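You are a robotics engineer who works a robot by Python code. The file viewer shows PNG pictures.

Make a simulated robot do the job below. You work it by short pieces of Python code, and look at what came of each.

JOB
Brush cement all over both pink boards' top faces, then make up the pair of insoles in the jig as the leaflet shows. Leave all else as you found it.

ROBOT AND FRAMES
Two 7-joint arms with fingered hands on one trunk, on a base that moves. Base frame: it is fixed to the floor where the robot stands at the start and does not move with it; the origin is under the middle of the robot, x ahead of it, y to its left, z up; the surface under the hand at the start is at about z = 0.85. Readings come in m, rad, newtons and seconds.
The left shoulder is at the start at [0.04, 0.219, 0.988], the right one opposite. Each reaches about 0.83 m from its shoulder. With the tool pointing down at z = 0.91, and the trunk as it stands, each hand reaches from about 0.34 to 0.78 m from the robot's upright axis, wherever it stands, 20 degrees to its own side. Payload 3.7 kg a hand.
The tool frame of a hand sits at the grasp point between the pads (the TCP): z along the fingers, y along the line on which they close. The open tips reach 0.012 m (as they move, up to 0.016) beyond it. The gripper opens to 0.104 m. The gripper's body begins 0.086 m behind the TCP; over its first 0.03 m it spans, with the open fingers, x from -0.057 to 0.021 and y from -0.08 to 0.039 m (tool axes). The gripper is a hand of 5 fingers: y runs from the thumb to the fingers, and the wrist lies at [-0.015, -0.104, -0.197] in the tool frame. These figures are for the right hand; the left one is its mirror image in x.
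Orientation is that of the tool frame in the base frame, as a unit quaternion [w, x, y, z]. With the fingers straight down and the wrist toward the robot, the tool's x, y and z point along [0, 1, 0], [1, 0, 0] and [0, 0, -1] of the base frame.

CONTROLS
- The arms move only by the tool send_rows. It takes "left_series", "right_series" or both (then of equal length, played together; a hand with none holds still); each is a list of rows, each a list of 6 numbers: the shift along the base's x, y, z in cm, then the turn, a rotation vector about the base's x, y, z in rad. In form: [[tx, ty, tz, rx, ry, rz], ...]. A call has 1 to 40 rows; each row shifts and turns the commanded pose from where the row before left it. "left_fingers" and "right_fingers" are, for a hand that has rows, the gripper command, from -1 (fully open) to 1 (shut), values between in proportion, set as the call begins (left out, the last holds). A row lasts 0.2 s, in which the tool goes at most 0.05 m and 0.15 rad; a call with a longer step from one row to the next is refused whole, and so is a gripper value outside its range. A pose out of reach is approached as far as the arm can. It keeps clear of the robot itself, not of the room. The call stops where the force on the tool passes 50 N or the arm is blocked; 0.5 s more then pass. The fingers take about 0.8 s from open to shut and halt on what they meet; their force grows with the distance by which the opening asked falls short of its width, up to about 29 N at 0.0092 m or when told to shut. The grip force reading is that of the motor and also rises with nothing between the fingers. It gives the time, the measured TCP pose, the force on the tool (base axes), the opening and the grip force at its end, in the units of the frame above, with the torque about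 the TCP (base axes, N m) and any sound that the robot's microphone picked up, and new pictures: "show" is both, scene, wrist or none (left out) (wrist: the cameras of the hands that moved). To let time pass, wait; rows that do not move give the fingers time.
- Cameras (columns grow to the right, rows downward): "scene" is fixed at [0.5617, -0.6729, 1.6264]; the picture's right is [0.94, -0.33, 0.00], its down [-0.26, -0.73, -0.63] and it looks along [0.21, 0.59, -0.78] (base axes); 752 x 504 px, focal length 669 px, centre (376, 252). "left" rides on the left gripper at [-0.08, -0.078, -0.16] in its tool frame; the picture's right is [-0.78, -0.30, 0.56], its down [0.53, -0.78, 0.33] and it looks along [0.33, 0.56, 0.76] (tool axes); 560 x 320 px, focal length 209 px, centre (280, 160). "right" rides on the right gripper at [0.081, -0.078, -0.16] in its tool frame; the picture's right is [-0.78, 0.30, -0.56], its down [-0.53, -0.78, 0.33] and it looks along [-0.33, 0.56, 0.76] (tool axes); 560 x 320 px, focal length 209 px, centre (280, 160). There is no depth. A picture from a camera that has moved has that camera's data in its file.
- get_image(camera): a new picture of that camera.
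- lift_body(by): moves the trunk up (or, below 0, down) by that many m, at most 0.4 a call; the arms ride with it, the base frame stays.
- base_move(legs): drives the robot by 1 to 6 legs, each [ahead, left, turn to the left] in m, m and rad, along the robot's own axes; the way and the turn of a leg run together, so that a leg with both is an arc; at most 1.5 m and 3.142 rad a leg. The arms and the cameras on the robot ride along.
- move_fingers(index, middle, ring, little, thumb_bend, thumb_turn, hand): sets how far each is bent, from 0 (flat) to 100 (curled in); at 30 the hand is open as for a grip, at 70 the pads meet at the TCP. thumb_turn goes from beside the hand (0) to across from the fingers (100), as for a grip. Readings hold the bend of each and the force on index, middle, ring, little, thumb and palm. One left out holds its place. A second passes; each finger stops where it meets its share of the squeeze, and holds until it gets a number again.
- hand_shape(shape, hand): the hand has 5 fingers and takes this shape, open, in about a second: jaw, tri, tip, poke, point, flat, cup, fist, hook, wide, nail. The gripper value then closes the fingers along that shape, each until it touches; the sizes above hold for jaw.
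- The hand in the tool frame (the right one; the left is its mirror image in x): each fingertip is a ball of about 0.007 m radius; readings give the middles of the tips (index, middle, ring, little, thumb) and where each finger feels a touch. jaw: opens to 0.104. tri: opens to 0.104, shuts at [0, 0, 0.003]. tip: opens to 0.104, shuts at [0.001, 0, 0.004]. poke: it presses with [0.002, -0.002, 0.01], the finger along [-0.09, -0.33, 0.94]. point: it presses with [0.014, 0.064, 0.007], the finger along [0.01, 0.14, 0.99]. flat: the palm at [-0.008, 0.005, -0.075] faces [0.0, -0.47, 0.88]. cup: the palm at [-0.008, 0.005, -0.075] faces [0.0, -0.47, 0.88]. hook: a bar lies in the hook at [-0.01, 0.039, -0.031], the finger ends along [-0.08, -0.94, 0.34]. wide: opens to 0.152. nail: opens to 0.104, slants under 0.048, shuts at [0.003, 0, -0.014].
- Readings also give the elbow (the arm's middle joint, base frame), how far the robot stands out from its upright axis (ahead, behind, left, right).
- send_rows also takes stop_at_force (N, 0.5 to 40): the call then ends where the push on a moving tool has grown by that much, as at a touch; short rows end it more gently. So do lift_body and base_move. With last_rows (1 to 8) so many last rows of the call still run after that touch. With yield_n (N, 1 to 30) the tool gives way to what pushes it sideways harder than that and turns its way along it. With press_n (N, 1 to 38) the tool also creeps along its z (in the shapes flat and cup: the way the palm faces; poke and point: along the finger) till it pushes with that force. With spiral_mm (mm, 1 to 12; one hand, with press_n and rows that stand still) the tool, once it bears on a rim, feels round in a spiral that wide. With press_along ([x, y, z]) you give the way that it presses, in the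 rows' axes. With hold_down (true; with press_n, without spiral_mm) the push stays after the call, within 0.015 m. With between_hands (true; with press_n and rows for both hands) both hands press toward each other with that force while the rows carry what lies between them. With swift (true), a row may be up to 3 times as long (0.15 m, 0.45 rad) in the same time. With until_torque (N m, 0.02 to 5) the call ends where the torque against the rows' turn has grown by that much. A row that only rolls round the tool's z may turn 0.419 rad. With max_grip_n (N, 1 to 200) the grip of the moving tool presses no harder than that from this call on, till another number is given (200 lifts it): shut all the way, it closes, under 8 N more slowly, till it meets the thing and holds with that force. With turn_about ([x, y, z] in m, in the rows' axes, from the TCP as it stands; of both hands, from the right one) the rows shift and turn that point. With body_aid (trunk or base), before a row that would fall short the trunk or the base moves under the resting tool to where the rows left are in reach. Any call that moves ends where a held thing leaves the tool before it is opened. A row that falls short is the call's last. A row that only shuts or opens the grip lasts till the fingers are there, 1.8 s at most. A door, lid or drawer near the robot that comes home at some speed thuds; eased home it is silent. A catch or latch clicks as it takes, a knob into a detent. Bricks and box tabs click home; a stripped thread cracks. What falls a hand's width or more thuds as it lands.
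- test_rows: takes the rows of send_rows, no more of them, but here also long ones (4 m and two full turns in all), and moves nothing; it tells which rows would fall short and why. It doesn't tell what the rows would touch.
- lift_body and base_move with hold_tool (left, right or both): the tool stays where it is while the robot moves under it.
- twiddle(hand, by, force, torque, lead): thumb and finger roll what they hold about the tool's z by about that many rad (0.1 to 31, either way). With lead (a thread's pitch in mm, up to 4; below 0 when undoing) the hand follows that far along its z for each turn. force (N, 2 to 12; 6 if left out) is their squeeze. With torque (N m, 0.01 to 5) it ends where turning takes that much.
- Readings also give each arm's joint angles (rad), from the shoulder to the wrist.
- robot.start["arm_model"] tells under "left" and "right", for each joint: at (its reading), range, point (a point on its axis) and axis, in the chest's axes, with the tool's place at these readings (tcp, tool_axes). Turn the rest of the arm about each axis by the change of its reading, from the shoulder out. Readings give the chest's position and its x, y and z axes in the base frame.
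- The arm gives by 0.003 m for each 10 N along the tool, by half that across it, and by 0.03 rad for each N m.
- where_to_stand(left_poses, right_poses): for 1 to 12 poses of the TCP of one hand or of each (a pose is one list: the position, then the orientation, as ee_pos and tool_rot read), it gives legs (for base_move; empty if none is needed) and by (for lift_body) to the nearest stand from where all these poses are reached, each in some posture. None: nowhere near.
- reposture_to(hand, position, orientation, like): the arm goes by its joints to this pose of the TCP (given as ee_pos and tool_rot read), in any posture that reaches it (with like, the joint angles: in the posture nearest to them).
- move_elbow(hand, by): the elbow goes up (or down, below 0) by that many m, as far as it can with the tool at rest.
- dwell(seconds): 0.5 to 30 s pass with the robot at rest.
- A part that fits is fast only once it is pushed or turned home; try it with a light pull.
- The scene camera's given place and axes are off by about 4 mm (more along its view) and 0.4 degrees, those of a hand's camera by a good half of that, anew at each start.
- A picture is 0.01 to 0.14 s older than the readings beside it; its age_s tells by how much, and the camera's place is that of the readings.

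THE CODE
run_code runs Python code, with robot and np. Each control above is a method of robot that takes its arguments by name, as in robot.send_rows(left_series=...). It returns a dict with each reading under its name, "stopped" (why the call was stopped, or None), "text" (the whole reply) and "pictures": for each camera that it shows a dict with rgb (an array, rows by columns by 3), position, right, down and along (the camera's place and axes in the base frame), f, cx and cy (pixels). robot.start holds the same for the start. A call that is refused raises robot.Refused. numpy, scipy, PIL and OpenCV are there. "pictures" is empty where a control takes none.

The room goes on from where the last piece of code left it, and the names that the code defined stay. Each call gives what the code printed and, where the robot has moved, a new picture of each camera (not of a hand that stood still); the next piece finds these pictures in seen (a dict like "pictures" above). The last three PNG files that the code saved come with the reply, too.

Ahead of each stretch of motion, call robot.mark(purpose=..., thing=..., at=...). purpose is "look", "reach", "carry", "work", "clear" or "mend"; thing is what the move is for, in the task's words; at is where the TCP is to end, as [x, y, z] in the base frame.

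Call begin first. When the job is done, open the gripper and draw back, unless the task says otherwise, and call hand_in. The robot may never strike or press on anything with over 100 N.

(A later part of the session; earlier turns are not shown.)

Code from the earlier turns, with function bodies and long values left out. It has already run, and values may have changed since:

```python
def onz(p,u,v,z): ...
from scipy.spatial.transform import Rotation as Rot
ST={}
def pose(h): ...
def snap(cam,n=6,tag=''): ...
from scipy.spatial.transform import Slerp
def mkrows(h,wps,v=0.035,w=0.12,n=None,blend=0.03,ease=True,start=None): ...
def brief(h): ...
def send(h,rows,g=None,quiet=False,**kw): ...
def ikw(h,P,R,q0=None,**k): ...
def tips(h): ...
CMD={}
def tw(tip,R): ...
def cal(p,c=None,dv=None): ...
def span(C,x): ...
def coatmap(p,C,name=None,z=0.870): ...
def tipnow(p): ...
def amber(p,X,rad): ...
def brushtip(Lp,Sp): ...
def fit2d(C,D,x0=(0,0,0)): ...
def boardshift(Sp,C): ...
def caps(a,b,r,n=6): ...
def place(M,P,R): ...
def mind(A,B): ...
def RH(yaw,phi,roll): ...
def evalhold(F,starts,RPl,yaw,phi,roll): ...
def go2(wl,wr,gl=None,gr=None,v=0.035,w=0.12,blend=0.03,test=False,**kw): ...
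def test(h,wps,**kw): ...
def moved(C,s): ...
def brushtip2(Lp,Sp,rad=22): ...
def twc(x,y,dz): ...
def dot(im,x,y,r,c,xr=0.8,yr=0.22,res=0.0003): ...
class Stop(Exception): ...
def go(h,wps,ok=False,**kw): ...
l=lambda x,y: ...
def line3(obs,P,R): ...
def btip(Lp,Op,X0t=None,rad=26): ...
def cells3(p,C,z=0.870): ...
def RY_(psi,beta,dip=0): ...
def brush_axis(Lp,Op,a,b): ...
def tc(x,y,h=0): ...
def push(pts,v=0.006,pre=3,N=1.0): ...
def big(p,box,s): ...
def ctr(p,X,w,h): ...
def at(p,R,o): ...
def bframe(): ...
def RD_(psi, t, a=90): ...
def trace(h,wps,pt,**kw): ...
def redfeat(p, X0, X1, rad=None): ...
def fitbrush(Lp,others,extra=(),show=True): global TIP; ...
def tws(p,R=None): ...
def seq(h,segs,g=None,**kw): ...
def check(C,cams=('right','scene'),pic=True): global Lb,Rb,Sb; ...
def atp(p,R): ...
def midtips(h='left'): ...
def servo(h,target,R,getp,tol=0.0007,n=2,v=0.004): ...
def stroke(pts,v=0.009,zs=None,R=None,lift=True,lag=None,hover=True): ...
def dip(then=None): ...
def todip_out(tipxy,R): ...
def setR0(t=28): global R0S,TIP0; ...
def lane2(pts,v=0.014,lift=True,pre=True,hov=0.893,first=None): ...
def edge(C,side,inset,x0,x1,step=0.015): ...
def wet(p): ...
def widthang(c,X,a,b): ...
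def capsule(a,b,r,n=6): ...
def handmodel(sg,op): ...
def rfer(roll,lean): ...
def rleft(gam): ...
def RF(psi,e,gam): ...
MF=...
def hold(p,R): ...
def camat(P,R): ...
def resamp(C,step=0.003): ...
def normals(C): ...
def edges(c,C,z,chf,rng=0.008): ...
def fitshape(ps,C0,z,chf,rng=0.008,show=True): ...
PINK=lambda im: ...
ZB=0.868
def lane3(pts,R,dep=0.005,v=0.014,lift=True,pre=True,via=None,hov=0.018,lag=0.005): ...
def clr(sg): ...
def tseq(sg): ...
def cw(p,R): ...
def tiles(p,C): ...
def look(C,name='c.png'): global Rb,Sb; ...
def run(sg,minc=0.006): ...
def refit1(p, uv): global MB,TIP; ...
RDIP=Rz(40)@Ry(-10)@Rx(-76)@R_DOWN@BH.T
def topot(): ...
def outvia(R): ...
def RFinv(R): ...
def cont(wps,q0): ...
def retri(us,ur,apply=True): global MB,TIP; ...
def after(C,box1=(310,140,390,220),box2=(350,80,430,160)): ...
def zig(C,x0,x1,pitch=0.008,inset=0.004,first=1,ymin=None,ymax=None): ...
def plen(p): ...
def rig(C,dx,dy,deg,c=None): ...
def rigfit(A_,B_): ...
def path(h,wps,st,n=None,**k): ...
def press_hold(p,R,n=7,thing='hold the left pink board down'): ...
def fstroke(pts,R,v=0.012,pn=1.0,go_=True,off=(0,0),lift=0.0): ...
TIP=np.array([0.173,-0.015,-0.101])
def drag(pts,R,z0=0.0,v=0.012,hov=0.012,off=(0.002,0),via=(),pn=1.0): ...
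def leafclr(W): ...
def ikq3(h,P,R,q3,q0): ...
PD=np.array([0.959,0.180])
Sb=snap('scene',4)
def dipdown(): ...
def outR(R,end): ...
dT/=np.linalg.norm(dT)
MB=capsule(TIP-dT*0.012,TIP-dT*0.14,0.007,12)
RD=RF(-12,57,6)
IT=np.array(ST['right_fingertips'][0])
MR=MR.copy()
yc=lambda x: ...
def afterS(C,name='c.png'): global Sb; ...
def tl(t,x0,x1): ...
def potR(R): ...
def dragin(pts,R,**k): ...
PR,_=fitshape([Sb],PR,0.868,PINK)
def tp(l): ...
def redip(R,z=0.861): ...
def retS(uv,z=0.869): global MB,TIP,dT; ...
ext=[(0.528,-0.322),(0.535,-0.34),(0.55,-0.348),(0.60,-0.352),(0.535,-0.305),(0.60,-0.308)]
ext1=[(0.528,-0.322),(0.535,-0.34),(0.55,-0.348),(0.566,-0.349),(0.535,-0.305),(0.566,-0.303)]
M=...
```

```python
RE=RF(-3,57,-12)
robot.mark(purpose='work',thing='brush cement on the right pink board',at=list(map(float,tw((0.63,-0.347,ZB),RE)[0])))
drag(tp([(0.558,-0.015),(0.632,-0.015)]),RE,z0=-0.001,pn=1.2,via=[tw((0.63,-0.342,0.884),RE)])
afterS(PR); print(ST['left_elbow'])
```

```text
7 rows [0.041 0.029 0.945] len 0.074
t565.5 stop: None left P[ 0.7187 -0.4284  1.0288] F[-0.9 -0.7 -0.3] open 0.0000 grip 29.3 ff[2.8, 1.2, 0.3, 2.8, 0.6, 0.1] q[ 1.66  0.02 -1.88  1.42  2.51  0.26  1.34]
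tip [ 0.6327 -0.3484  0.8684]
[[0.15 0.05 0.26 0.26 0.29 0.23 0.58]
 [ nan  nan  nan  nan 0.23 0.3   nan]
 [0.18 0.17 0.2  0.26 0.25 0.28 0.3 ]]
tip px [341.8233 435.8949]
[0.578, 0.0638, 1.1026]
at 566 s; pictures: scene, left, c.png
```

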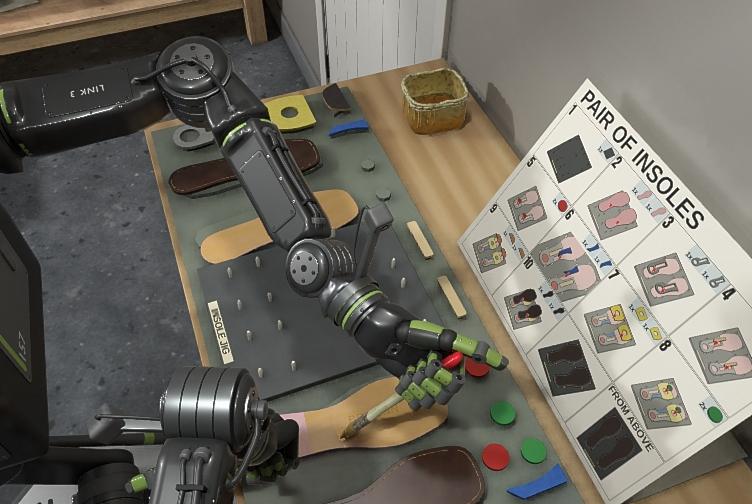

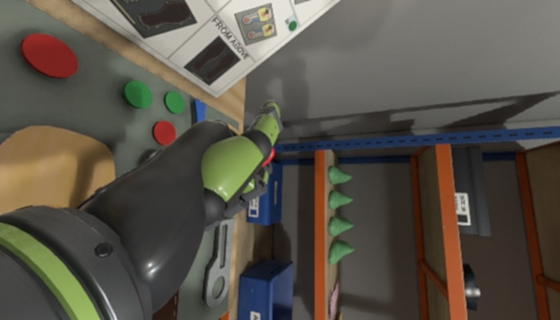

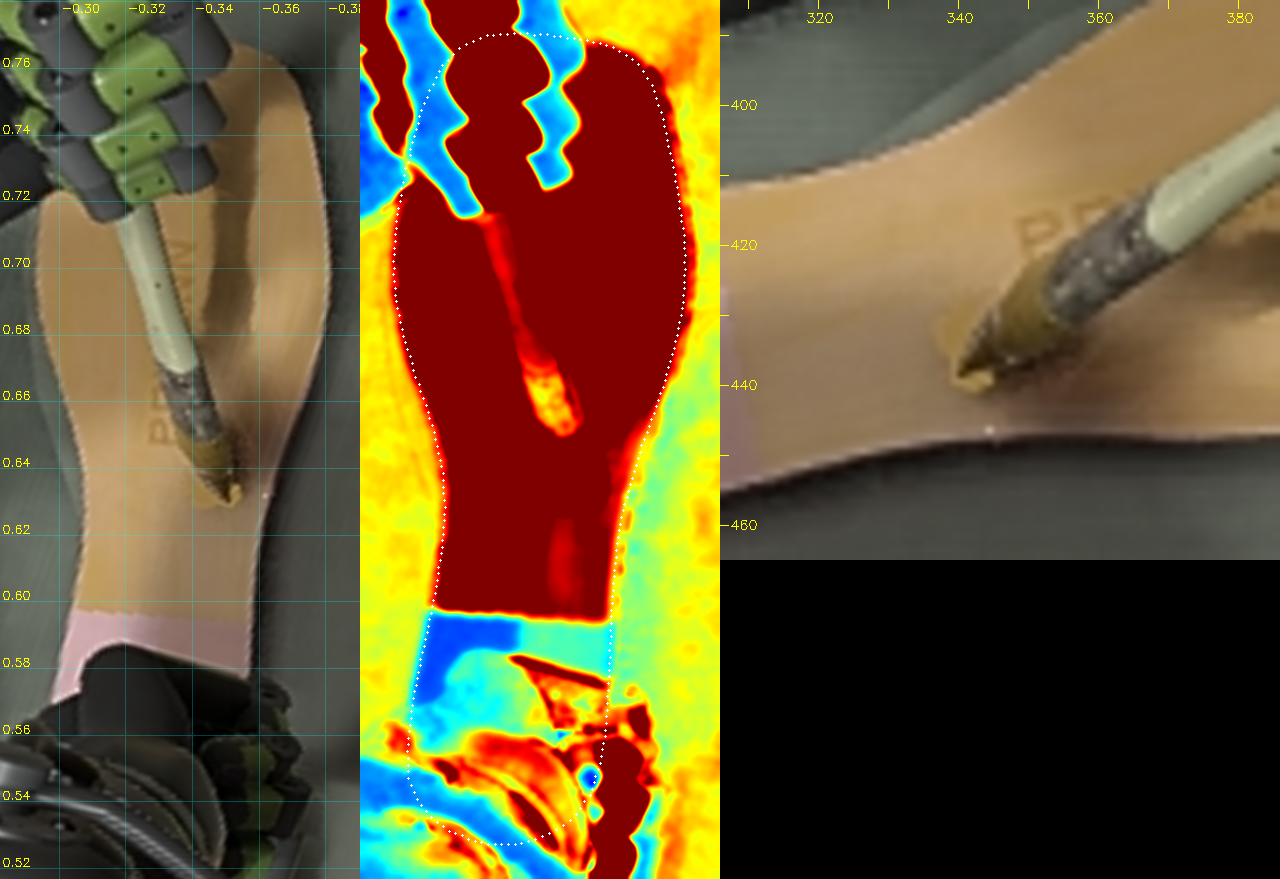

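```python
def dabs(lanes,R,z=0.8665,hov=0.012):
    P0,_=CMD['left']; T=P0+R@TIP; rows=[]; way=[]
    def to(p,n):
        nonlocal T
        d=(np.array(p)-T)/n; T=np.array(p,float); way.append(tw(T,R)); rows.extend([[float(d[0]*100),float(d[1]*100),float(d[2]*100),0,0,0]]*n)
    for a,b in lanes:
        if T[2]<z+0.006: to((T[0]+0.001,T[1],z+hov),1)
        to((a[0]+0.002,a[1],z+hov),max(2,int(np.ceil(np.hypot(a[0]-T[0],a[1]-T[1])/0.025))))
        to((a[0],a[1],z+0.002),1); to((a[0],a[1],z),1)
        to((b[0],b[1],z),max(2,int(round(np.hypot(b[0]-a[0],b[1]-a[1])/0.010))))
    to((T[0]+0.002,T[1],z+hov),1)
    c=clr([(way,dict(v=0.01,blend=0.001))]); print(len(rows),'rows',c)
    if min(c[:2])<0.006: raise Stop('plan')
    k=int(np.ceil(len(rows)/40)); m=int(np.ceil(len(rows)/k))
    for i in range(0,len(rows),m):
        t=robot.test_rows(left_series=rows[i:i+m])['text']
        if 'every row' not in t: print(t[:300]); CMD['left']=None; raise Stop('reach')
        r=send('left',rows[i:i+m])
        if r['stopped']: CMD['left']=None; raise Stop(r['stopped'])
    CMD['left']=tw(T,R)
L2_=[tp([(0.560,t),(0.598,t)]) for t in (-0.022,-0.007,0.003)]
dabs(L2_,RE); afterS(PR,'a.png')
L2_=[tp([(0.562,t),(0.600,t)]) for t in (0.009,0.016,0.023)]
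dabs(L2_,RE); afterS(PR); print(ST['left_elbow'])
```

```text
30 rows [0.029 0.015 0.944]
t572.6 stop: None left P[ 0.6855 -0.4066  1.0397] F[-0.4  0.4 -0.3] open 0.0000 grip 29.7 ff[2.4, 1.3, 0.2, 3.3, 0.5, 0.0] q[ 1.78  0.08 -1.96  1.63  2.61  0.4   1.32]
[[0.11 0.05 0.33 0.27 0.28 0.03 0.29]
 [ nan  nan  nan  nan 0.32 0.3   nan]
 [0.19 0.18 0.2  0.28 0.29 0.29 0.27]]
tip px [310.0164 424.6599]
27 rows [0.03  0.018 0.944]
t578.4 stop: None left P[ 0.687  -0.3872  1.0394] F[-0.8  0.1  0.2] open 0.0000 grip 29.0 ff[2.7, 1.3, 0.2, 3.8, 0.5, 0.0] q[ 1.78  0.14 -1.97  1.68  2.56  0.39  1.36]
[[0.1  0.06 0.27 0.25 0.31 0.28 0.29]
 [ nan  nan  nan  nan 0.32 0.3   nan]
 [0.17 0.18 0.2  0.26 0.29 0.29 0.29]]
tip px [306.642  410.4176]
[0.5727, 0.1002, 1.1393]
at 578 s; pictures: scene, left, a.png, c.png
```

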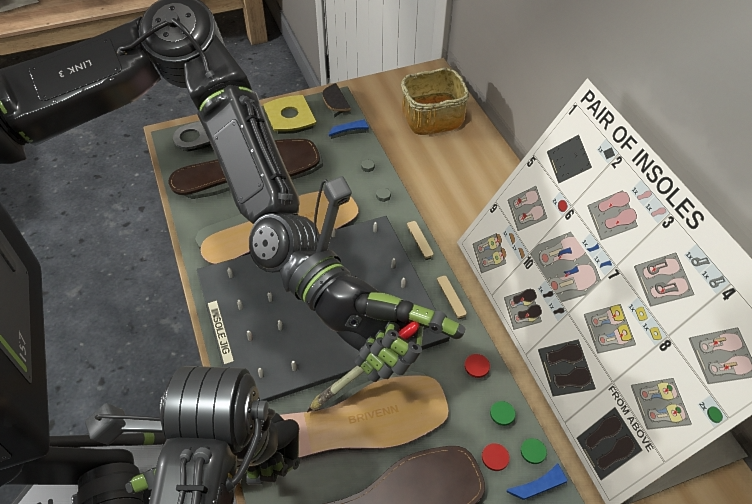

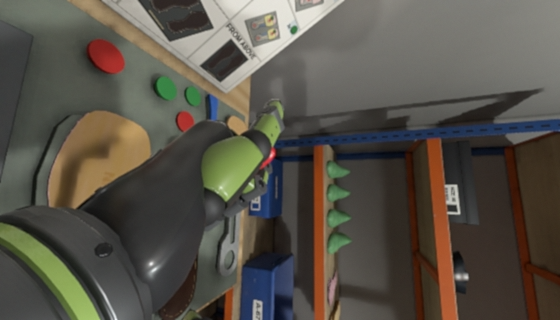

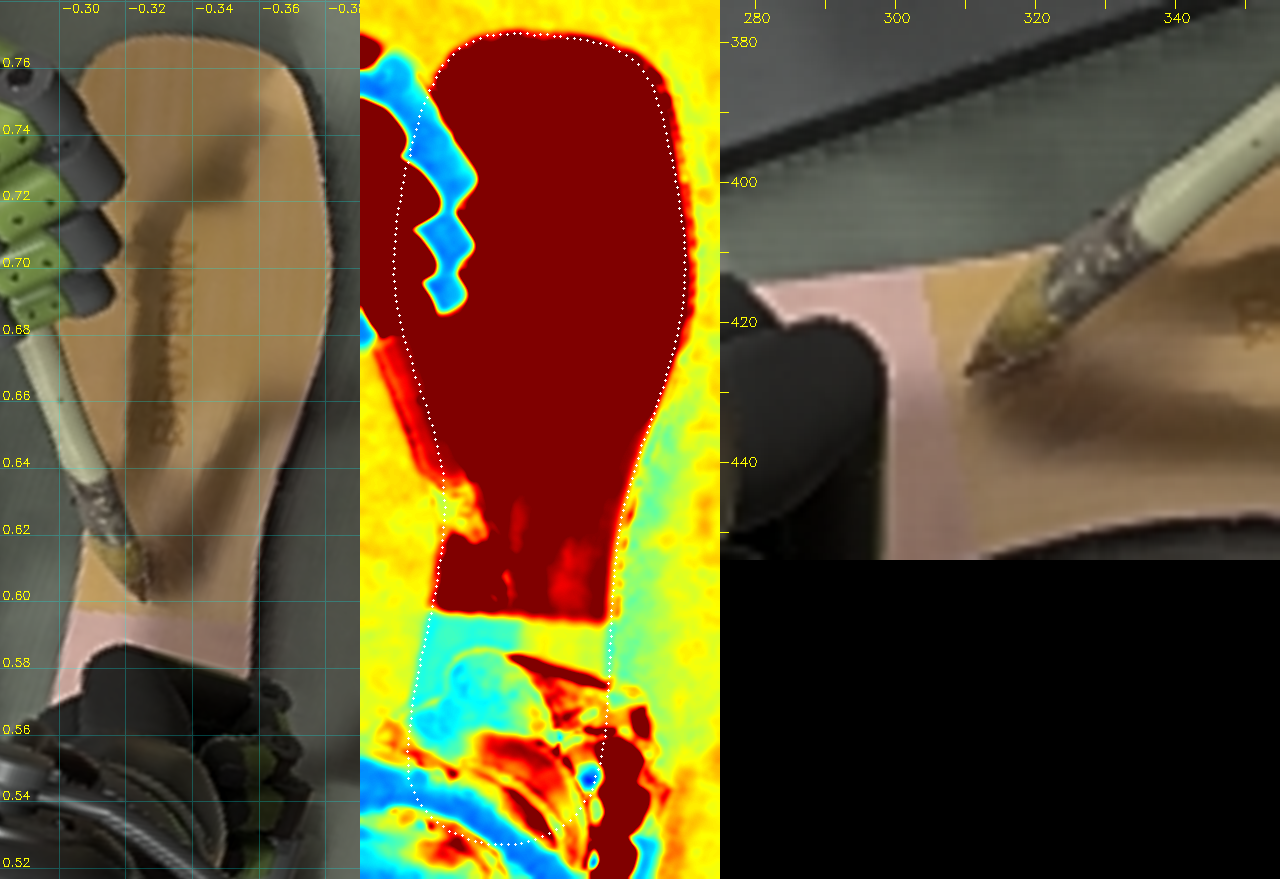

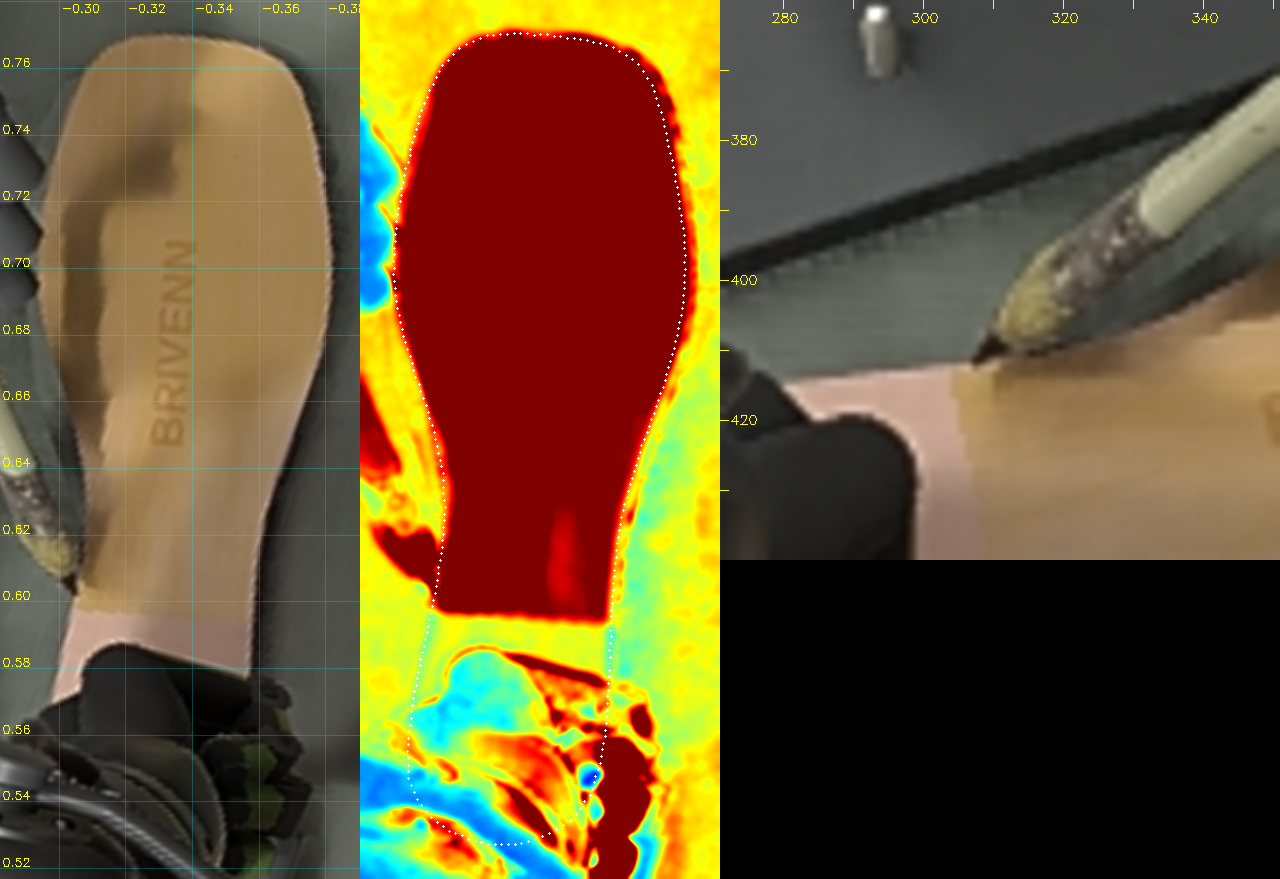

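```python
ext2=[(x,yc(x)+t) for x,t in [(0.53,0),(0.535,-0.015),(0.55,-0.023),(0.566,-0.023),(0.597,-0.013),(0.597,0.013),(0.566,0.023)]]
for hx,hy in [(0.742,-0.35),(0.75,-0.352)]:
  for yaw,phi,roll in ((120,22,12),(128,22,12),(128,20,14),(135,22,12)):
        Rh=RH(yaw,phi,roll); ph=hold((hx,hy),Rh)[0]; M=place(MR,ph,Rh); far=np.linalg.norm(M[:,:3]-[hx,hy,0.875],axis=1)>0.035; s=ikw('right',ph,Rh)
        print(hx,yaw,phi,roll,'zmin %.3f leaf %.3f'%((M[far,2]-M[far,3]).min(),leafclr(M)),[round(float(min(min(mind(place(MF,*tw((x,y,0.868),RF(*o))),M),mind(place(MB,*tw((x,y,0.868),RF(*o))),M)) for x,y in ext2)),3) for o in [(-3,57,-12),(-3,63,-14),(2,63,-18),(2,67,-18)]],'ik %.3f %.2f'%(s[1],s[2]),np.round(s[0],2),np.round(s[3],2))
for o in [(-3,57,-12),(-3,63,-14),(2,63,-18),(2,67,-18)]:
    R=RF(*o); w=[tw((0.533,-0.345,0.88),R),tw((0.53,-0.345,0.868),R)]
    print(o,np.round(R@dT,2),np.round(cont(w,ST['left_joint angles'])[-1],2),robot.test_rows(left_series=mkrows('left',w,start=CMD['left']))['text'].split('\n')[0][:90])
```

```text
0.742 120 22 12 zmin 0.890 leaf 0.082 [0.017, 0.034, 0.042, 0.043] ik 0.000 0.21 [ 1.68  0.39 -1.77  0.65  1.98 -1.8  -1.71] [ 0.56 -0.47  1.11]
0.742 128 22 12 zmin 0.890 leaf 0.079 [0.022, 0.037, 0.044, 0.047] ik 0.000 0.18 [ 1.68  0.31 -1.78  0.55  1.95 -1.83 -1.88] [ 0.57 -0.45  1.11]
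0.742 128 20 14 zmin 0.886 leaf 0.075 [0.029, 0.042, 0.048, 0.053] ik 0.000 0.10 [ 1.64  0.22 -1.74  0.34  1.91 -1.91 -1.97] [ 0.58 -0.42  1.1 ]
0.742 135 22 12 zmin 0.890 leaf 0.076 [0.025, 0.04, 0.046, 0.051] ik 0.000 0.15 [ 1.67  0.25 -1.78  0.48  1.92 -1.86 -2.02] [ 0.57 -0.43  1.1 ]
0.75 120 22 12 zmin 0.890 leaf 0.075 [0.025, 0.038, 0.046, 0.048] ik 0.000 0.18 [ 1.67  0.34 -1.75  0.53  1.95 -1.82 -1.77] [ 0.57 -0.45  1.1 ]
0.75 128 22 12 zmin 0.890 leaf 0.072 [0.029, 0.042, 0.049, 0.053] ik 0.000 0.14 [ 1.65  0.25 -1.74  0.4   1.89 -1.87 -1.95] [ 0.57 -0.43  1.1 ]
0.75 128 20 14 zmin 0.886 leaf 0.068 [0.037, 0.048, 0.054, 0.06] ik 0.004 0.07 [ 1.62  0.16 -1.64  0.21  1.78 -1.94 -2.03] [ 0.58 -0.4   1.09]
0.75 135 22 12 zmin 0.890 leaf 0.070 [0.033, 0.046, 0.052, 0.058] ik 0.000 0.10 [ 1.64  0.15 -1.7   0.25  1.81 -1.91 -2.13] [ 0.58 -0.4   1.1 ]
(-3, 57, -12) [-0.58  0.13 -0.81] [ 1.86 -0.02 -2.04  1.81  2.75  0.66  1.29  0.    1.16] every row is in reach
(-3, 63, -14) [-0.49  0.12 -0.86] [ 1.86 -0.01 -2.03  1.86  2.68  0.71  1.23  0.    1.16] every row is in reach
(2, 63, -18) [-0.49  0.08 -0.87] [ 1.84  0.   -2.03  1.88  2.67  0.76  1.22  0.    1.15] every row is in reach
(2, 67, -18) [-0.43  0.08 -0.9 ] [ 1.86 -0.01 -2.04  1.91  2.66  0.82  1.17  0.    1.16] every row is in reach
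at 578 s; pictures: scene
```

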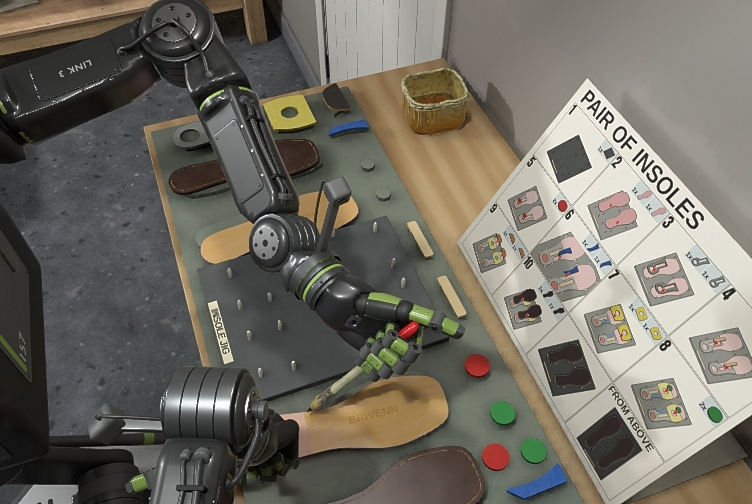

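```python
RHT=RH(120,22,12); hp=np.array([0.739,-0.348]); RG=RF(0,63,-16)
Pr,Rr=pose('right'); ft=Pr+Rr@IT; CMD['right']=None
S=Slerp([0,1],Rot.from_matrix([RDIP,RE]))
wl=[tw((0.64,-0.27,0.915),RE),tw((0.70,-0.19,0.93),RE),tw((0.79,-0.03,0.94),S([0.72])[0].as_matrix()),tw((0.89,0.125,0.948),S([0.28])[0].as_matrix()),tw((*PD,0.946),RDIP),tw((*PD,0.93),RDIP)]
wr=[at(ft+[0,0,0.022],Rr,IT),at((0.56,-0.335,0.90),RH(74,27,-3),IT),at((hp[0]-0.01,hp[1],0.897),RHT,IT),at((hp[0],hp[1],0.884),RHT,IT)]
go2(wl,wr,test=True,blend=0.012,v=0.04)
sl,sr=CMD['left'],pose('right'); n=max(len(mkrows('left',wl,0.04,0.12,None,0.012,start=sl)),len(mkrows('right',wr,0.04,0.12,None,0.012,start=sr)))
pl,pr=path('left',wl,sl,n,blend=0.012,v=0.04),path('right',wr,sr,n,blend=0.012,v=0.04)
c1=min(mind(place(MF,*a),place(MR,*b)) for a,b in zip(pl,pr)); print(n,c1,min(leafclr(place(MF,*a)) for a in pl))
print(np.round(cont(wl,ST['left_joint angles'])[::10],2))
```

```text
every row is in reach
left fingertips at the last pose, as now bent (base frame): [[0.971, 0.119, 1.104], [0.97, 0.125, 1.087], [0.966, 0.133, 1.071], [0.965, 0.139, 1.055], [1.021, 0.126, 1.148]]
right fingertips at the last pose, as now bent (base frame): [[0.739, -0.353, 0.881], [0.796, -0.397, 0.954], [0.811, -0.39, 0.958], [0.821, -0.384, 0.959], [0.71, -0.464, 0.986]]
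18 0.08612027140736193 0.10157564604207454
[[ 1.78  0.16 -1.96  1.67  2.54  0.38  1.37  0.    1.14]
 [ 1.68  0.36 -1.73  1.58  2.37  0.04  1.4   0.    1.11]
 [ 1.56  0.51 -1.52  1.49  2.3  -0.21  1.29  0.    1.08]
 [ 1.58  0.65 -1.5   1.44  2.26 -0.27  1.21  0.    1.08]
 [ 1.63  0.74 -1.55  1.36  2.16 -0.22  1.16  0.    1.09]
 [ 1.69  0.76 -1.67  1.22  2.03 -0.08  1.12  0.    1.11]
 [ 1.78  0.59 -2.06  0.98  2.17  0.27  1.06  0.    1.13]]
at 578 s; pictures: scene
```

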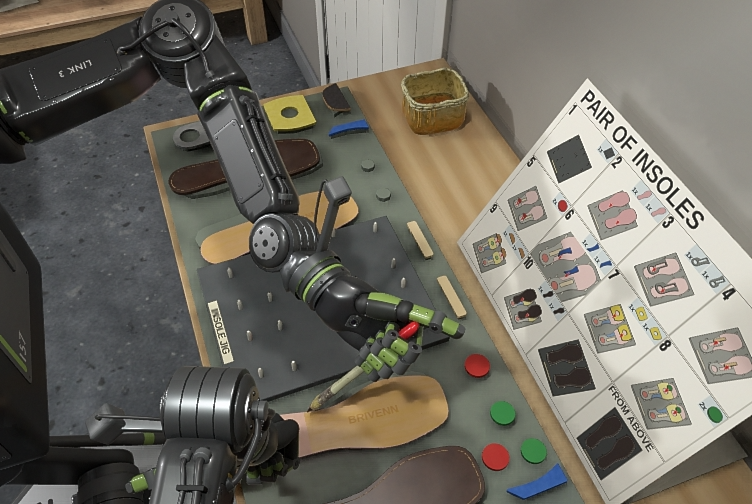

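```python
robot.mark(purpose='carry',thing='brush to the cement pot',at=list(map(float,wl[-1][0])))
go2(wl,wr,blend=0.012,v=0.04)
IT=np.array(ST['right_fingertips'][0]); print(IT,tips('right')[0])
press_hold((0.739,-0.348),RHT,n=6,thing='hold the right pink board down')
robot.mark(purpose='work',thing='dip the brush in the cement',at=list(map(float,tw((*PD,0.866),RDIP)[0])))
go('left',[tw((*PD,0.866),RDIP)],v=0.022)
Sb=snap('scene',6); Rb=snap('right',4); PR,_=fitshape([Sb],PR,0.868,PINK); coatmap(Sb,PR,name='c.png',z=0.868); print(tiles(Sb,PR).T[:,::-1])
for x in np.arange(0.53,0.61,0.01): a,b=span(PR,x); print('%.3f  %.4f %.4f'%(x,a-yc(x),b-yc(x)))
```

```text
t583.1 stop: None
left P[1.0158 0.0728 1.0876] F[ 0.7 -0.4 -0.1] open 0.0000 grip 29.0 ff[2.3, 1.4, 0.2, 3.4, 0.4, 0.0] q[ 1.83  0.58 -2.17  1.02  2.23  0.33  1.07]
right P[ 0.7852 -0.4205  0.9032] F[ 0.   0.2 -0.1] open 0.1406 grip 0.1 ff[0.0, 0.1, 0.0, 0.1, 0.1, 0.0] q[ 1.58  0.44 -1.41  0.75  1.68 -1.91 -1.64]
[ 0.0097  0.0806 -0.01  ] [ 0.7388 -0.3563  0.8827]
t585.2 stop: None right P[ 0.7837 -0.4145  0.8957] F[1.2 0.2 4.7] open 0.1398 grip 2.6 ff[5.1, 0.0, 0.0, 0.0, 0.1, 0.0] q[ 1.56  0.44 -1.4   0.76  1.68 -1.89 -1.62]
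[ 0.7365 -0.3505  0.8771] 6
t586.6 stop: None left P[1.0157 0.0726 1.0229] F[ 0.3 -0.7 -0.5] open 0.0000 grip 29.2 ff[2.3, 1.4, 0.1, 3.4, 0.5, 0.1] q[ 1.68  0.57 -2.11  0.97  2.12  0.41  1.11]
shift [-0.003   0.0004  1.0234] med res 0.0002 mean 0.0000 n 105
[[-0.01  0.1   0.26  0.24  0.27  0.27  0.29]
 [  nan   nan   nan   nan  0.19  0.08   nan]
 [ 0.01  0.02  0.14  0.01  0.01  0.13  0.01]]
0.530  -0.0209 0.0172
0.540  -0.0280 0.0256
0.550  -0.0300 0.0280
0.560  -0.0307 0.0282
0.570  -0.0305 0.0273
0.580  -0.0301 0.0265
0.590  -0.0296 0.0252
0.600  -0.0292 0.0242
at 587 s; pictures: scene, right, left, c.png
```

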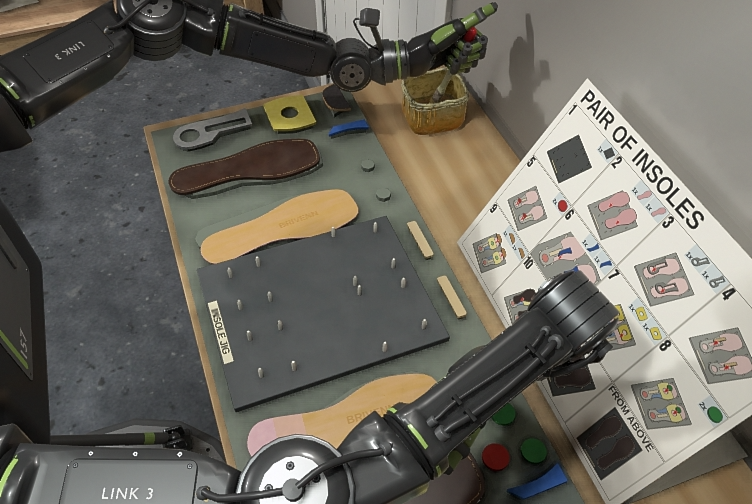

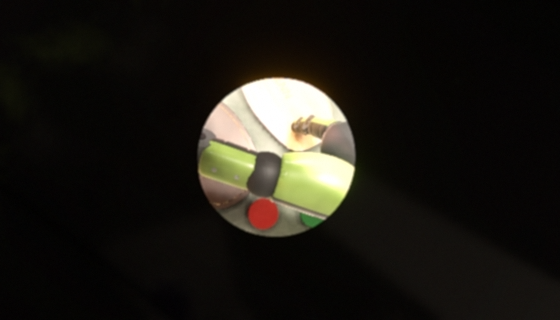

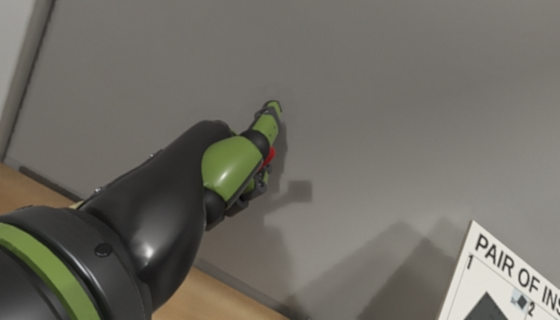

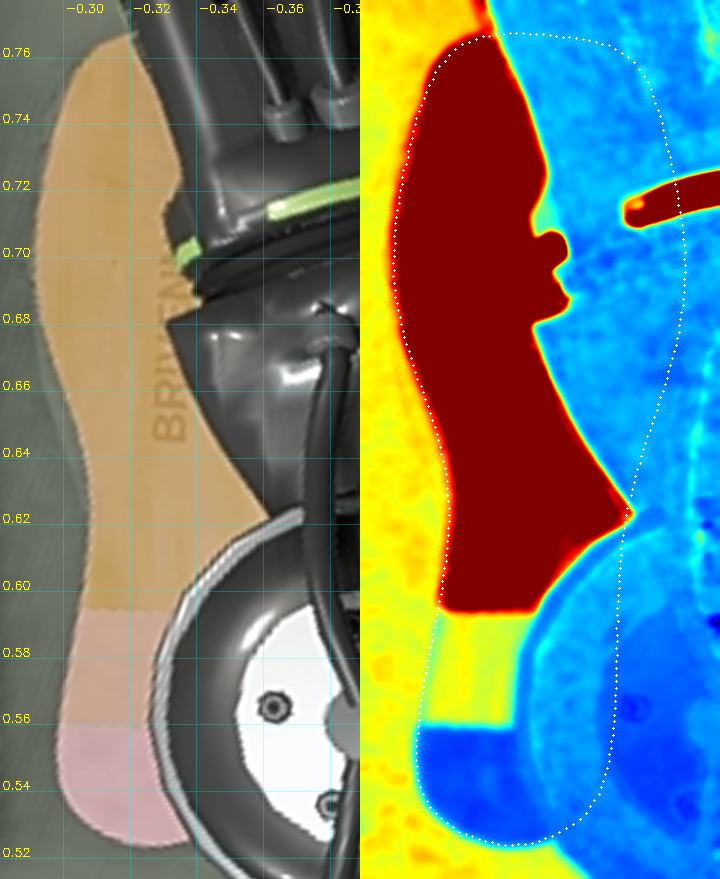

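```python
print(ST['right_elbow'],brief('right'))
Pr,Rr=pose('right'); wrist=Pr+Rr@np.array([-0.015,-0.104,-0.197]); el=np.array(ST['right_elbow']); sh=np.array(ST['chest position'])+[0.04,-0.219,0]
ARM=np.vstack([capsule(sh,el,0.052,10),capsule(el,wrist,0.045,10),[[*el,0.065]]]); print(wrist)
for o in [(0,63,-16),(5,63,-20),(10,62,-25),(16,60,-30)]:
    R=RF(*o); w=outR(R,(0.56,-0.345,0.895))+[tw((0.53,-0.345,0.868),R)]
    print(o,np.round(R@dT,2),[round(float(mind(place(MF,*tw((x,y,0.868),R)),ARM)),3) for x,y in ext2],round(float(min(mind(place(MF,*tw((x,y,0.868),R)),place(MR,Pr,Rr)) for x,y in ext2)),3),robot.test_rows(left_series=mkrows('left',w,start=CMD['left'],v=0.04,blend=0.015))['text'].split('\n')[0][:120])
```

```text
[0.5603, -0.4833, 1.0806] right P[ 0.7838 -0.414   0.8956] F[ 0.4 -1.7  5.7] open 0.1395 grip 3.4 ff[5.3, 0.1, 0.1, 0.1, 0.0, 0.0] q[ 1.56  0.44 -1.4   0.76  1.68 -1.89 -1.62]
[ 0.8441 -0.408   1.1105]
(0, 63, -16) [-0.49  0.1  -0.87] [0.038, 0.024, 0.015, 0.01, 0.011, 0.033, 0.05] 0.033 every row is in reach
(5, 63, -20) [-0.49  0.06 -0.87] [0.046, 0.031, 0.022, 0.017, 0.018, 0.04, 0.058] 0.036 every row is in reach
(10, 62, -25) [-0.5   0.02 -0.86] [0.055, 0.04, 0.029, 0.025, 0.026, 0.049, 0.067] 0.036 every row is in reach
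(16, 60, -30) [-0.52 -0.04 -0.85] [0.068, 0.053, 0.041, 0.038, 0.039, 0.062, 0.078] 0.035 every row is in reach
at 587 s; pictures: scene
```

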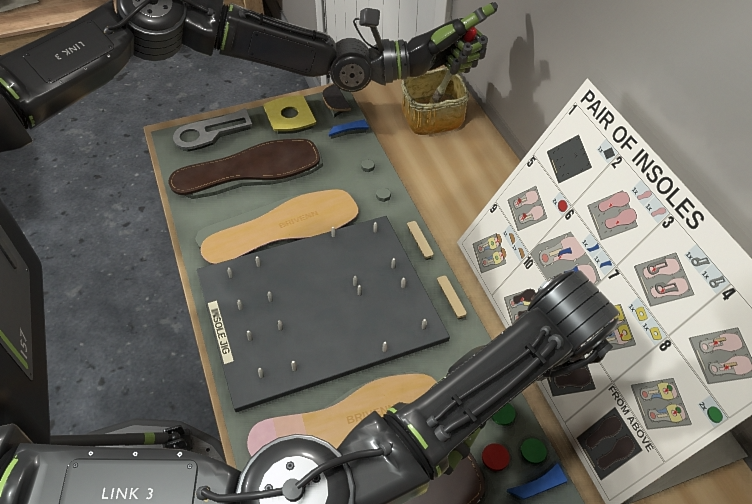

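```python
RG=RF(14,60,-28); S=Slerp([0,1],Rot.from_matrix([RDIP,RG]))
w=[tw((*PD,0.944),RDIP),tw((0.885,0.125,0.948),S([0.3])[0].as_matrix()),tw((0.76,-0.02,0.94),S([0.75])[0].as_matrix()),tw((0.62,-0.20,0.928),RG),tw((0.555,-0.29,0.905),RG)]
w2=[tw((0.534,yc(0.53)+0.007,0.881),RG),tw((0.532,yc(0.53)+0.007,0.869),RG)]
MA=np.vstack([ARM,place(MR,Pr,Rr)])
cl=min(mind(place(MF,*a),MA) for a in path('left',w+w2,CMD['left'],v=0.04,blend=0.015)); print(cl)
assert cl>0.025
robot.mark(purpose='work',thing='brush cement on the right pink board',at=list(map(float,tw((0.596,-0.32,ZB),RG)[0])))
run([(w,dict(v=0.04,blend=0.015,ease=False)),(w2,dict(v=0.014,blend=0.005))]); print(brief('left'),ST['left_elbow'])
fstroke(tp([(0.597,0.007)]),RG,pn=1.2,v=0.01); afterS(PR)
```

```text
0.06704063665937167
left P[ 0.6095 -0.3707  1.0445] F[-0.5  0.2 -0.1] open 0.0000 grip 29.0 ff[1.7, 1.4, 0.1, 2.7, 0.2, 0.1] q[ 1.7   0.16 -1.96  1.99  2.62  0.8   1.14] [0.576, 0.107, 1.1118]
7 rows [0.043 0.081 0.946] len 0.065
t594.2 stop: None left P[ 0.6747 -0.3731  1.0438] F[0.6 0.3 1.4] open 0.0000 grip 28.9 ff[2.0, 1.4, 0.2, 2.4, 0.6, 0.0] q[ 1.63  0.18 -1.89  1.76  2.48  0.57  1.24]
tip [ 0.5956 -0.322   0.8687]
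[[-0.01  0.27  0.27  0.25  0.3   0.28  0.28]
 [  nan   nan   nan   nan  0.24  0.2    nan]
 [ 0.01  0.02  0.19  0.01  0.02  0.04  0.02]]
tip px [305.9024 425.7521]
at 594 s; pictures: scene, left, c.png
```

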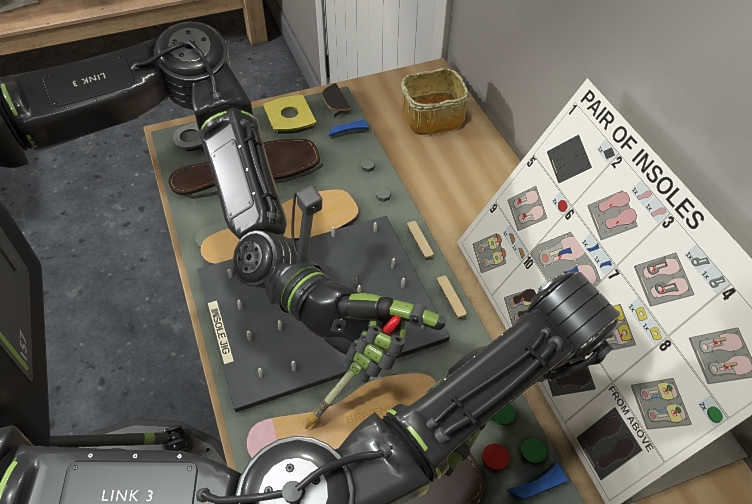

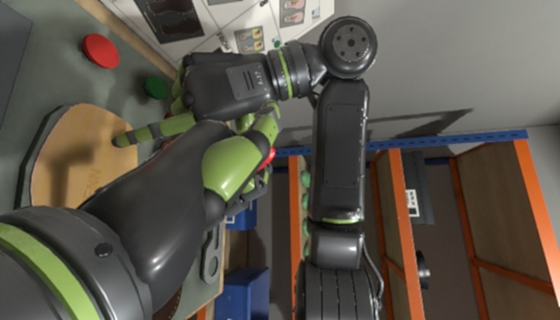

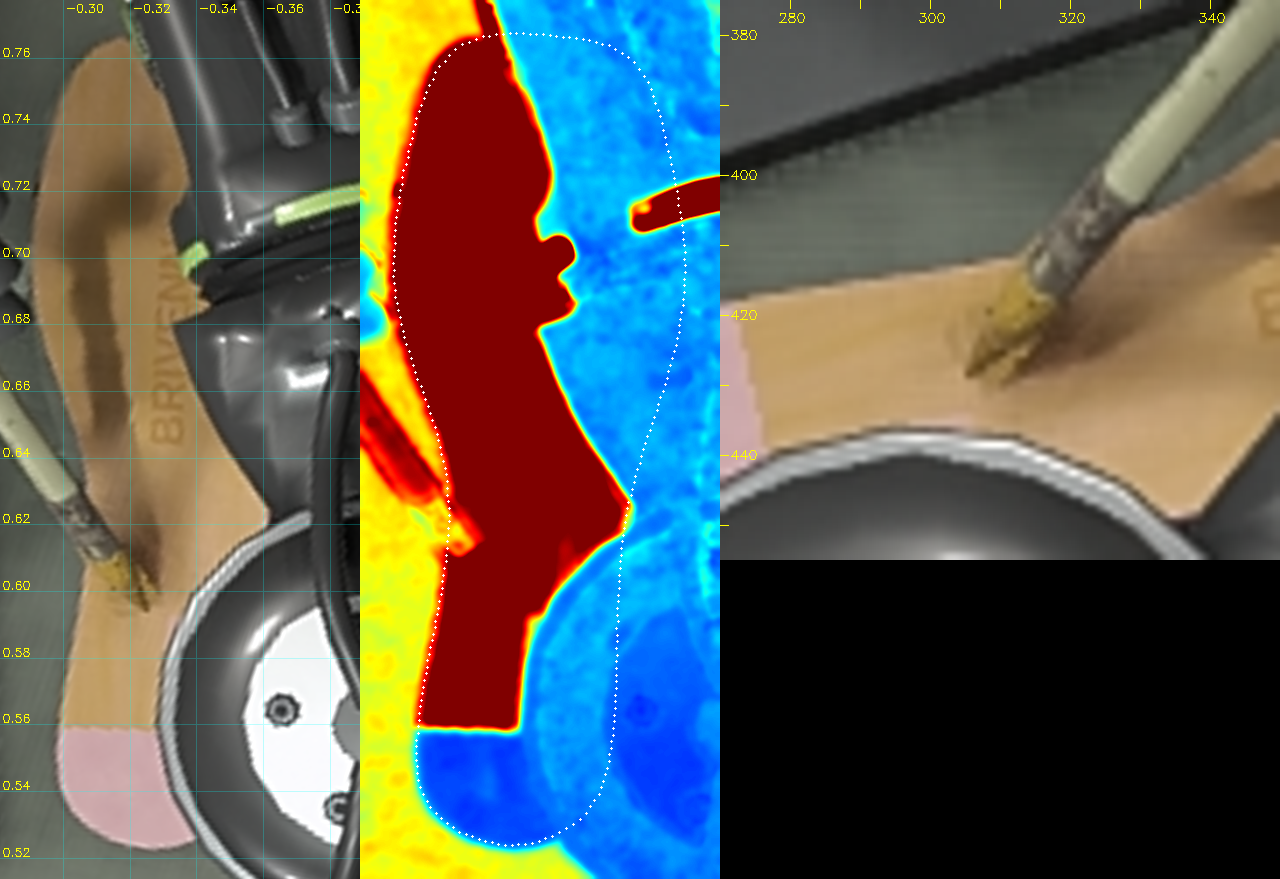

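```python
MRsave=MR.copy()
Ls=[tp([(0.533,-0.014),(0.597,-0.014)]),tp([(0.540,-0.023),(0.562,-0.024)]),tp([(0.531,-0.008),(0.562,-0.008)]),tp([(0.530,-0.001),(0.563,-0.001)])]
dabs(Ls,RG,z=0.8655); afterS(PR)
```

```text
37 rows [0.032 0.074 0.943]
t602.0 stop: None left P[ 0.643  -0.3787  1.0505] F[0.3 0.5 0. ] open 0.0000 grip 28.7 ff[2.9, 1.4, 0.3, 3.9, 0.7, 0.0] q[ 1.68  0.16 -1.92  1.86  2.58  0.68  1.18]
[[0.05 0.31 0.27 0.3  0.26 0.27 0.28]
 [ nan  nan  nan  nan 0.25 0.2   nan]
 [0.01 0.01 0.23 0.01 0.02 0.03 0.02]]
tip px [281.601  435.6668]
at 602 s; pictures: scene, left, c.png
```

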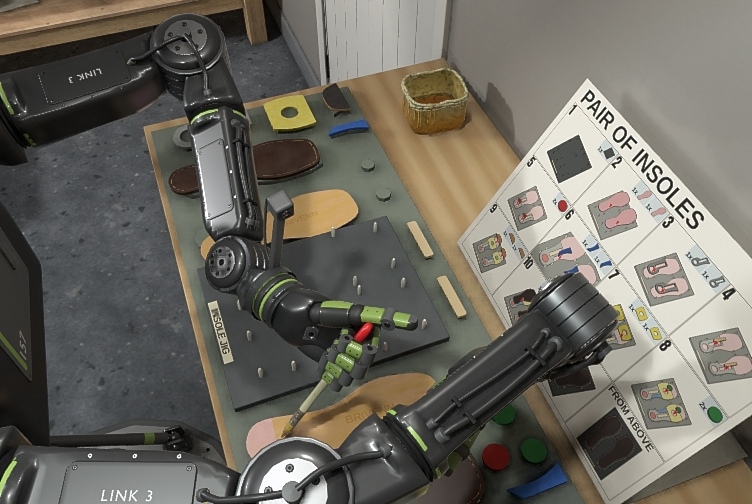

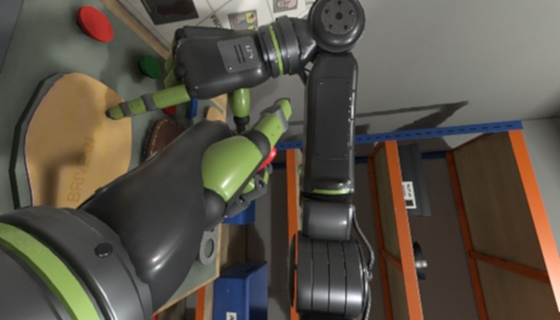

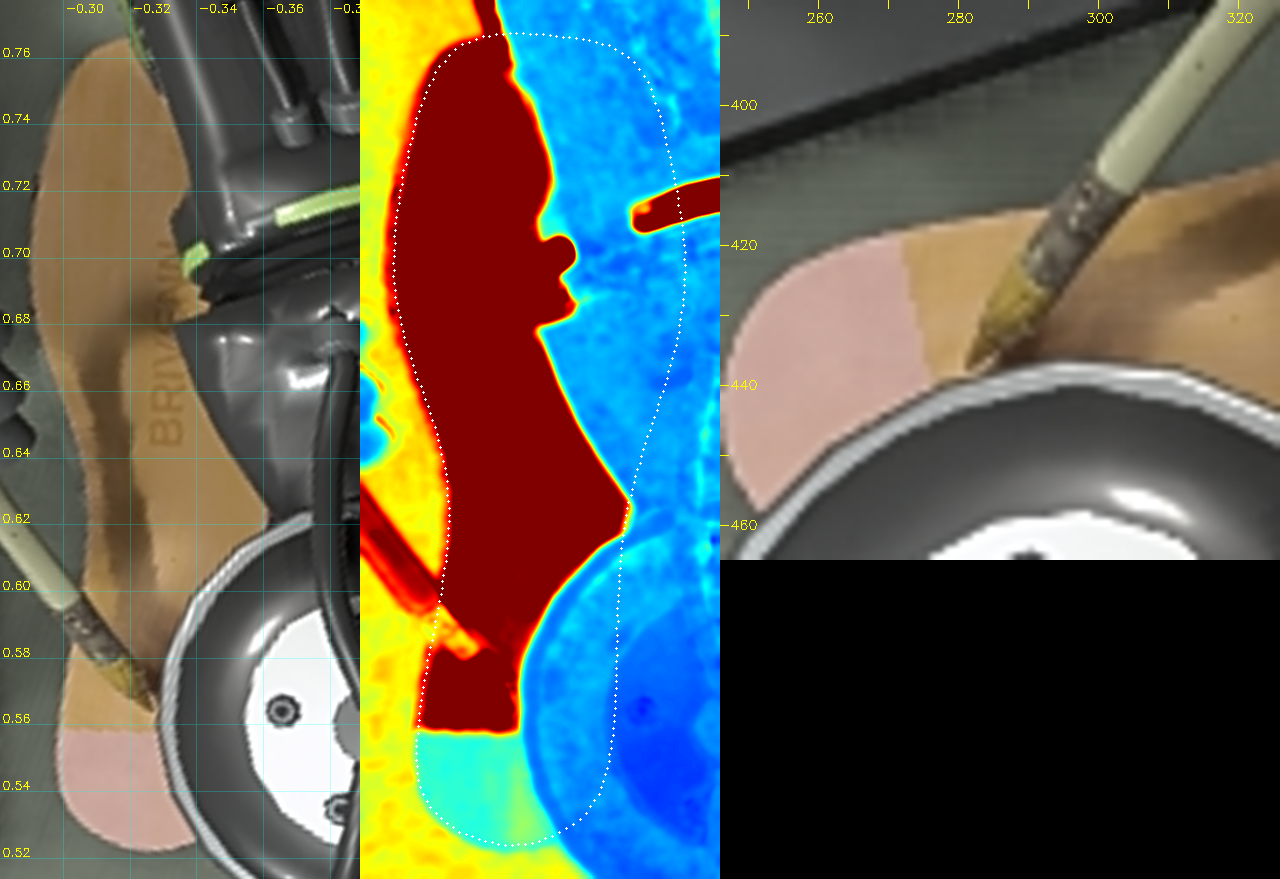

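```python
Ls=[tp([(0.535,-0.019),(0.561,-0.020)]),tp([(0.531,-0.011),(0.561,-0.011)]),tp([(0.529,0.005),(0.562,0.005)]),tp([(0.531,0.011),(0.562,0.012)]),tp([(0.536,0.017),(0.562,0.019)])]
dabs(Ls,RG,z=0.865); afterS(PR)
```

```text
40 rows [0.062 0.108 0.942]
t610.4 stop: None left P[ 0.6437 -0.36    1.0525] F[-0.5 -0.3 -0.5] open 0.0000 grip 29.4 ff[3.9, 0.9, 0.4, 4.9, 1.0, 0.1] q[ 1.7   0.22 -1.94  1.91  2.55  0.68  1.21]
[[0.07 0.28 0.29 0.29 0.3  0.27 0.29]
 [ nan  nan  nan  nan 0.25 0.22  nan]
 [0.01 0.01 0.21 0.01 0.01 0.04 0.02]]
tip px [278.1447 420.772 ]
at 610 s; pictures: scene, left, c.png
```

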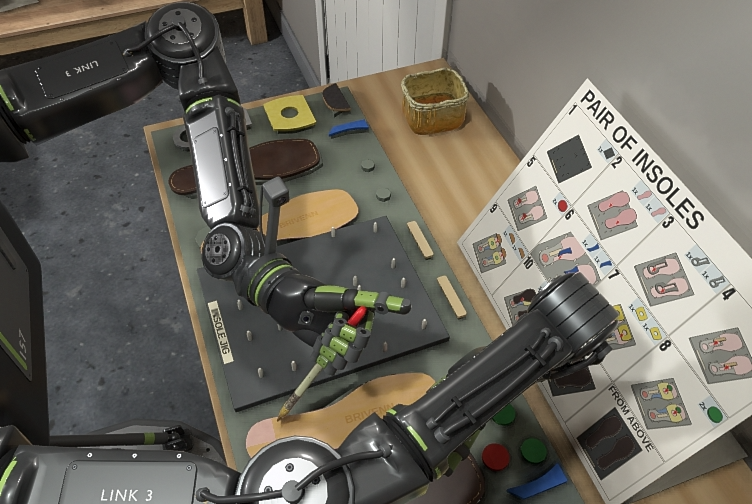

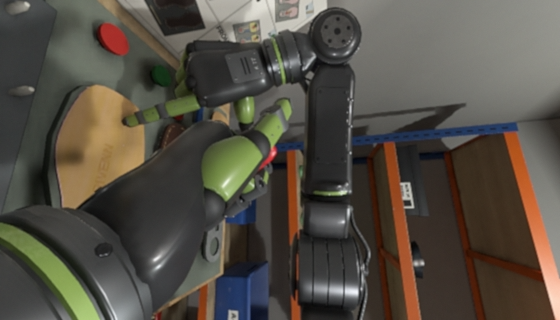

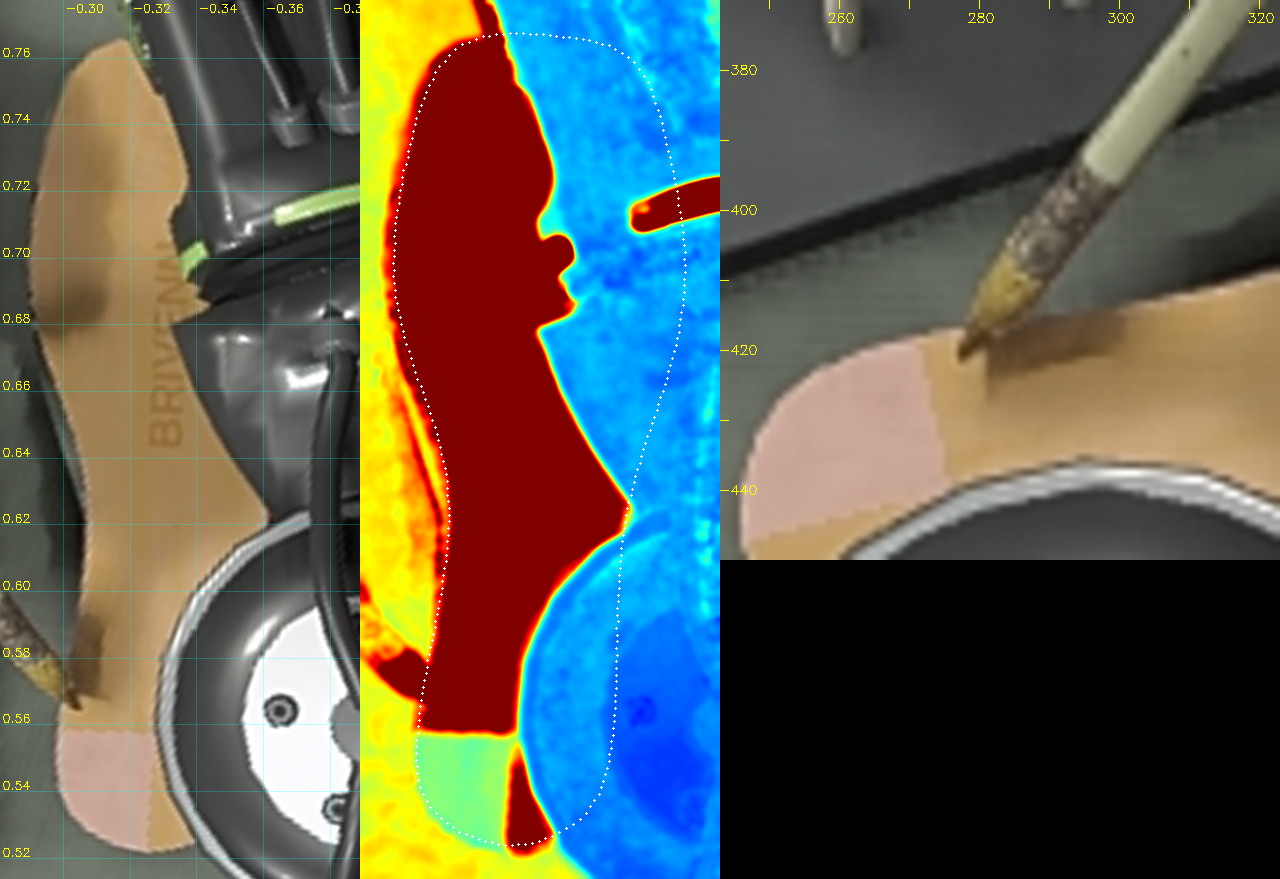

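```python
drag(tp([(0.527,0.012),(0.560,0.013)]),RG,z0=-0.004,pn=1.3,v=0.007)
afterS(PR)
```

```text
5 rows [0.075 0.116 0.941] len 0.033
t613.0 stop: None left P[ 0.6402 -0.3654  1.0414] F[0.2 0.2 1.7] open 0.0000 grip 29.0 ff[4.1, 1.0, 0.5, 4.7, 1.8, 0.1] q[ 1.68  0.19 -1.95  1.9   2.54  0.7   1.2 ]
tip [ 0.5618 -0.3138  0.8661]
[[0.09 0.26 0.28 0.29 0.3  0.27 0.29]
 [ nan  nan  nan  nan 0.26 0.23  nan]
 [0.01 0.01 0.23 0.01 0.02 0.03 0.01]]
tip px [277.1082 429.2832]
at 613 s; pictures: scene, left, c.png
```

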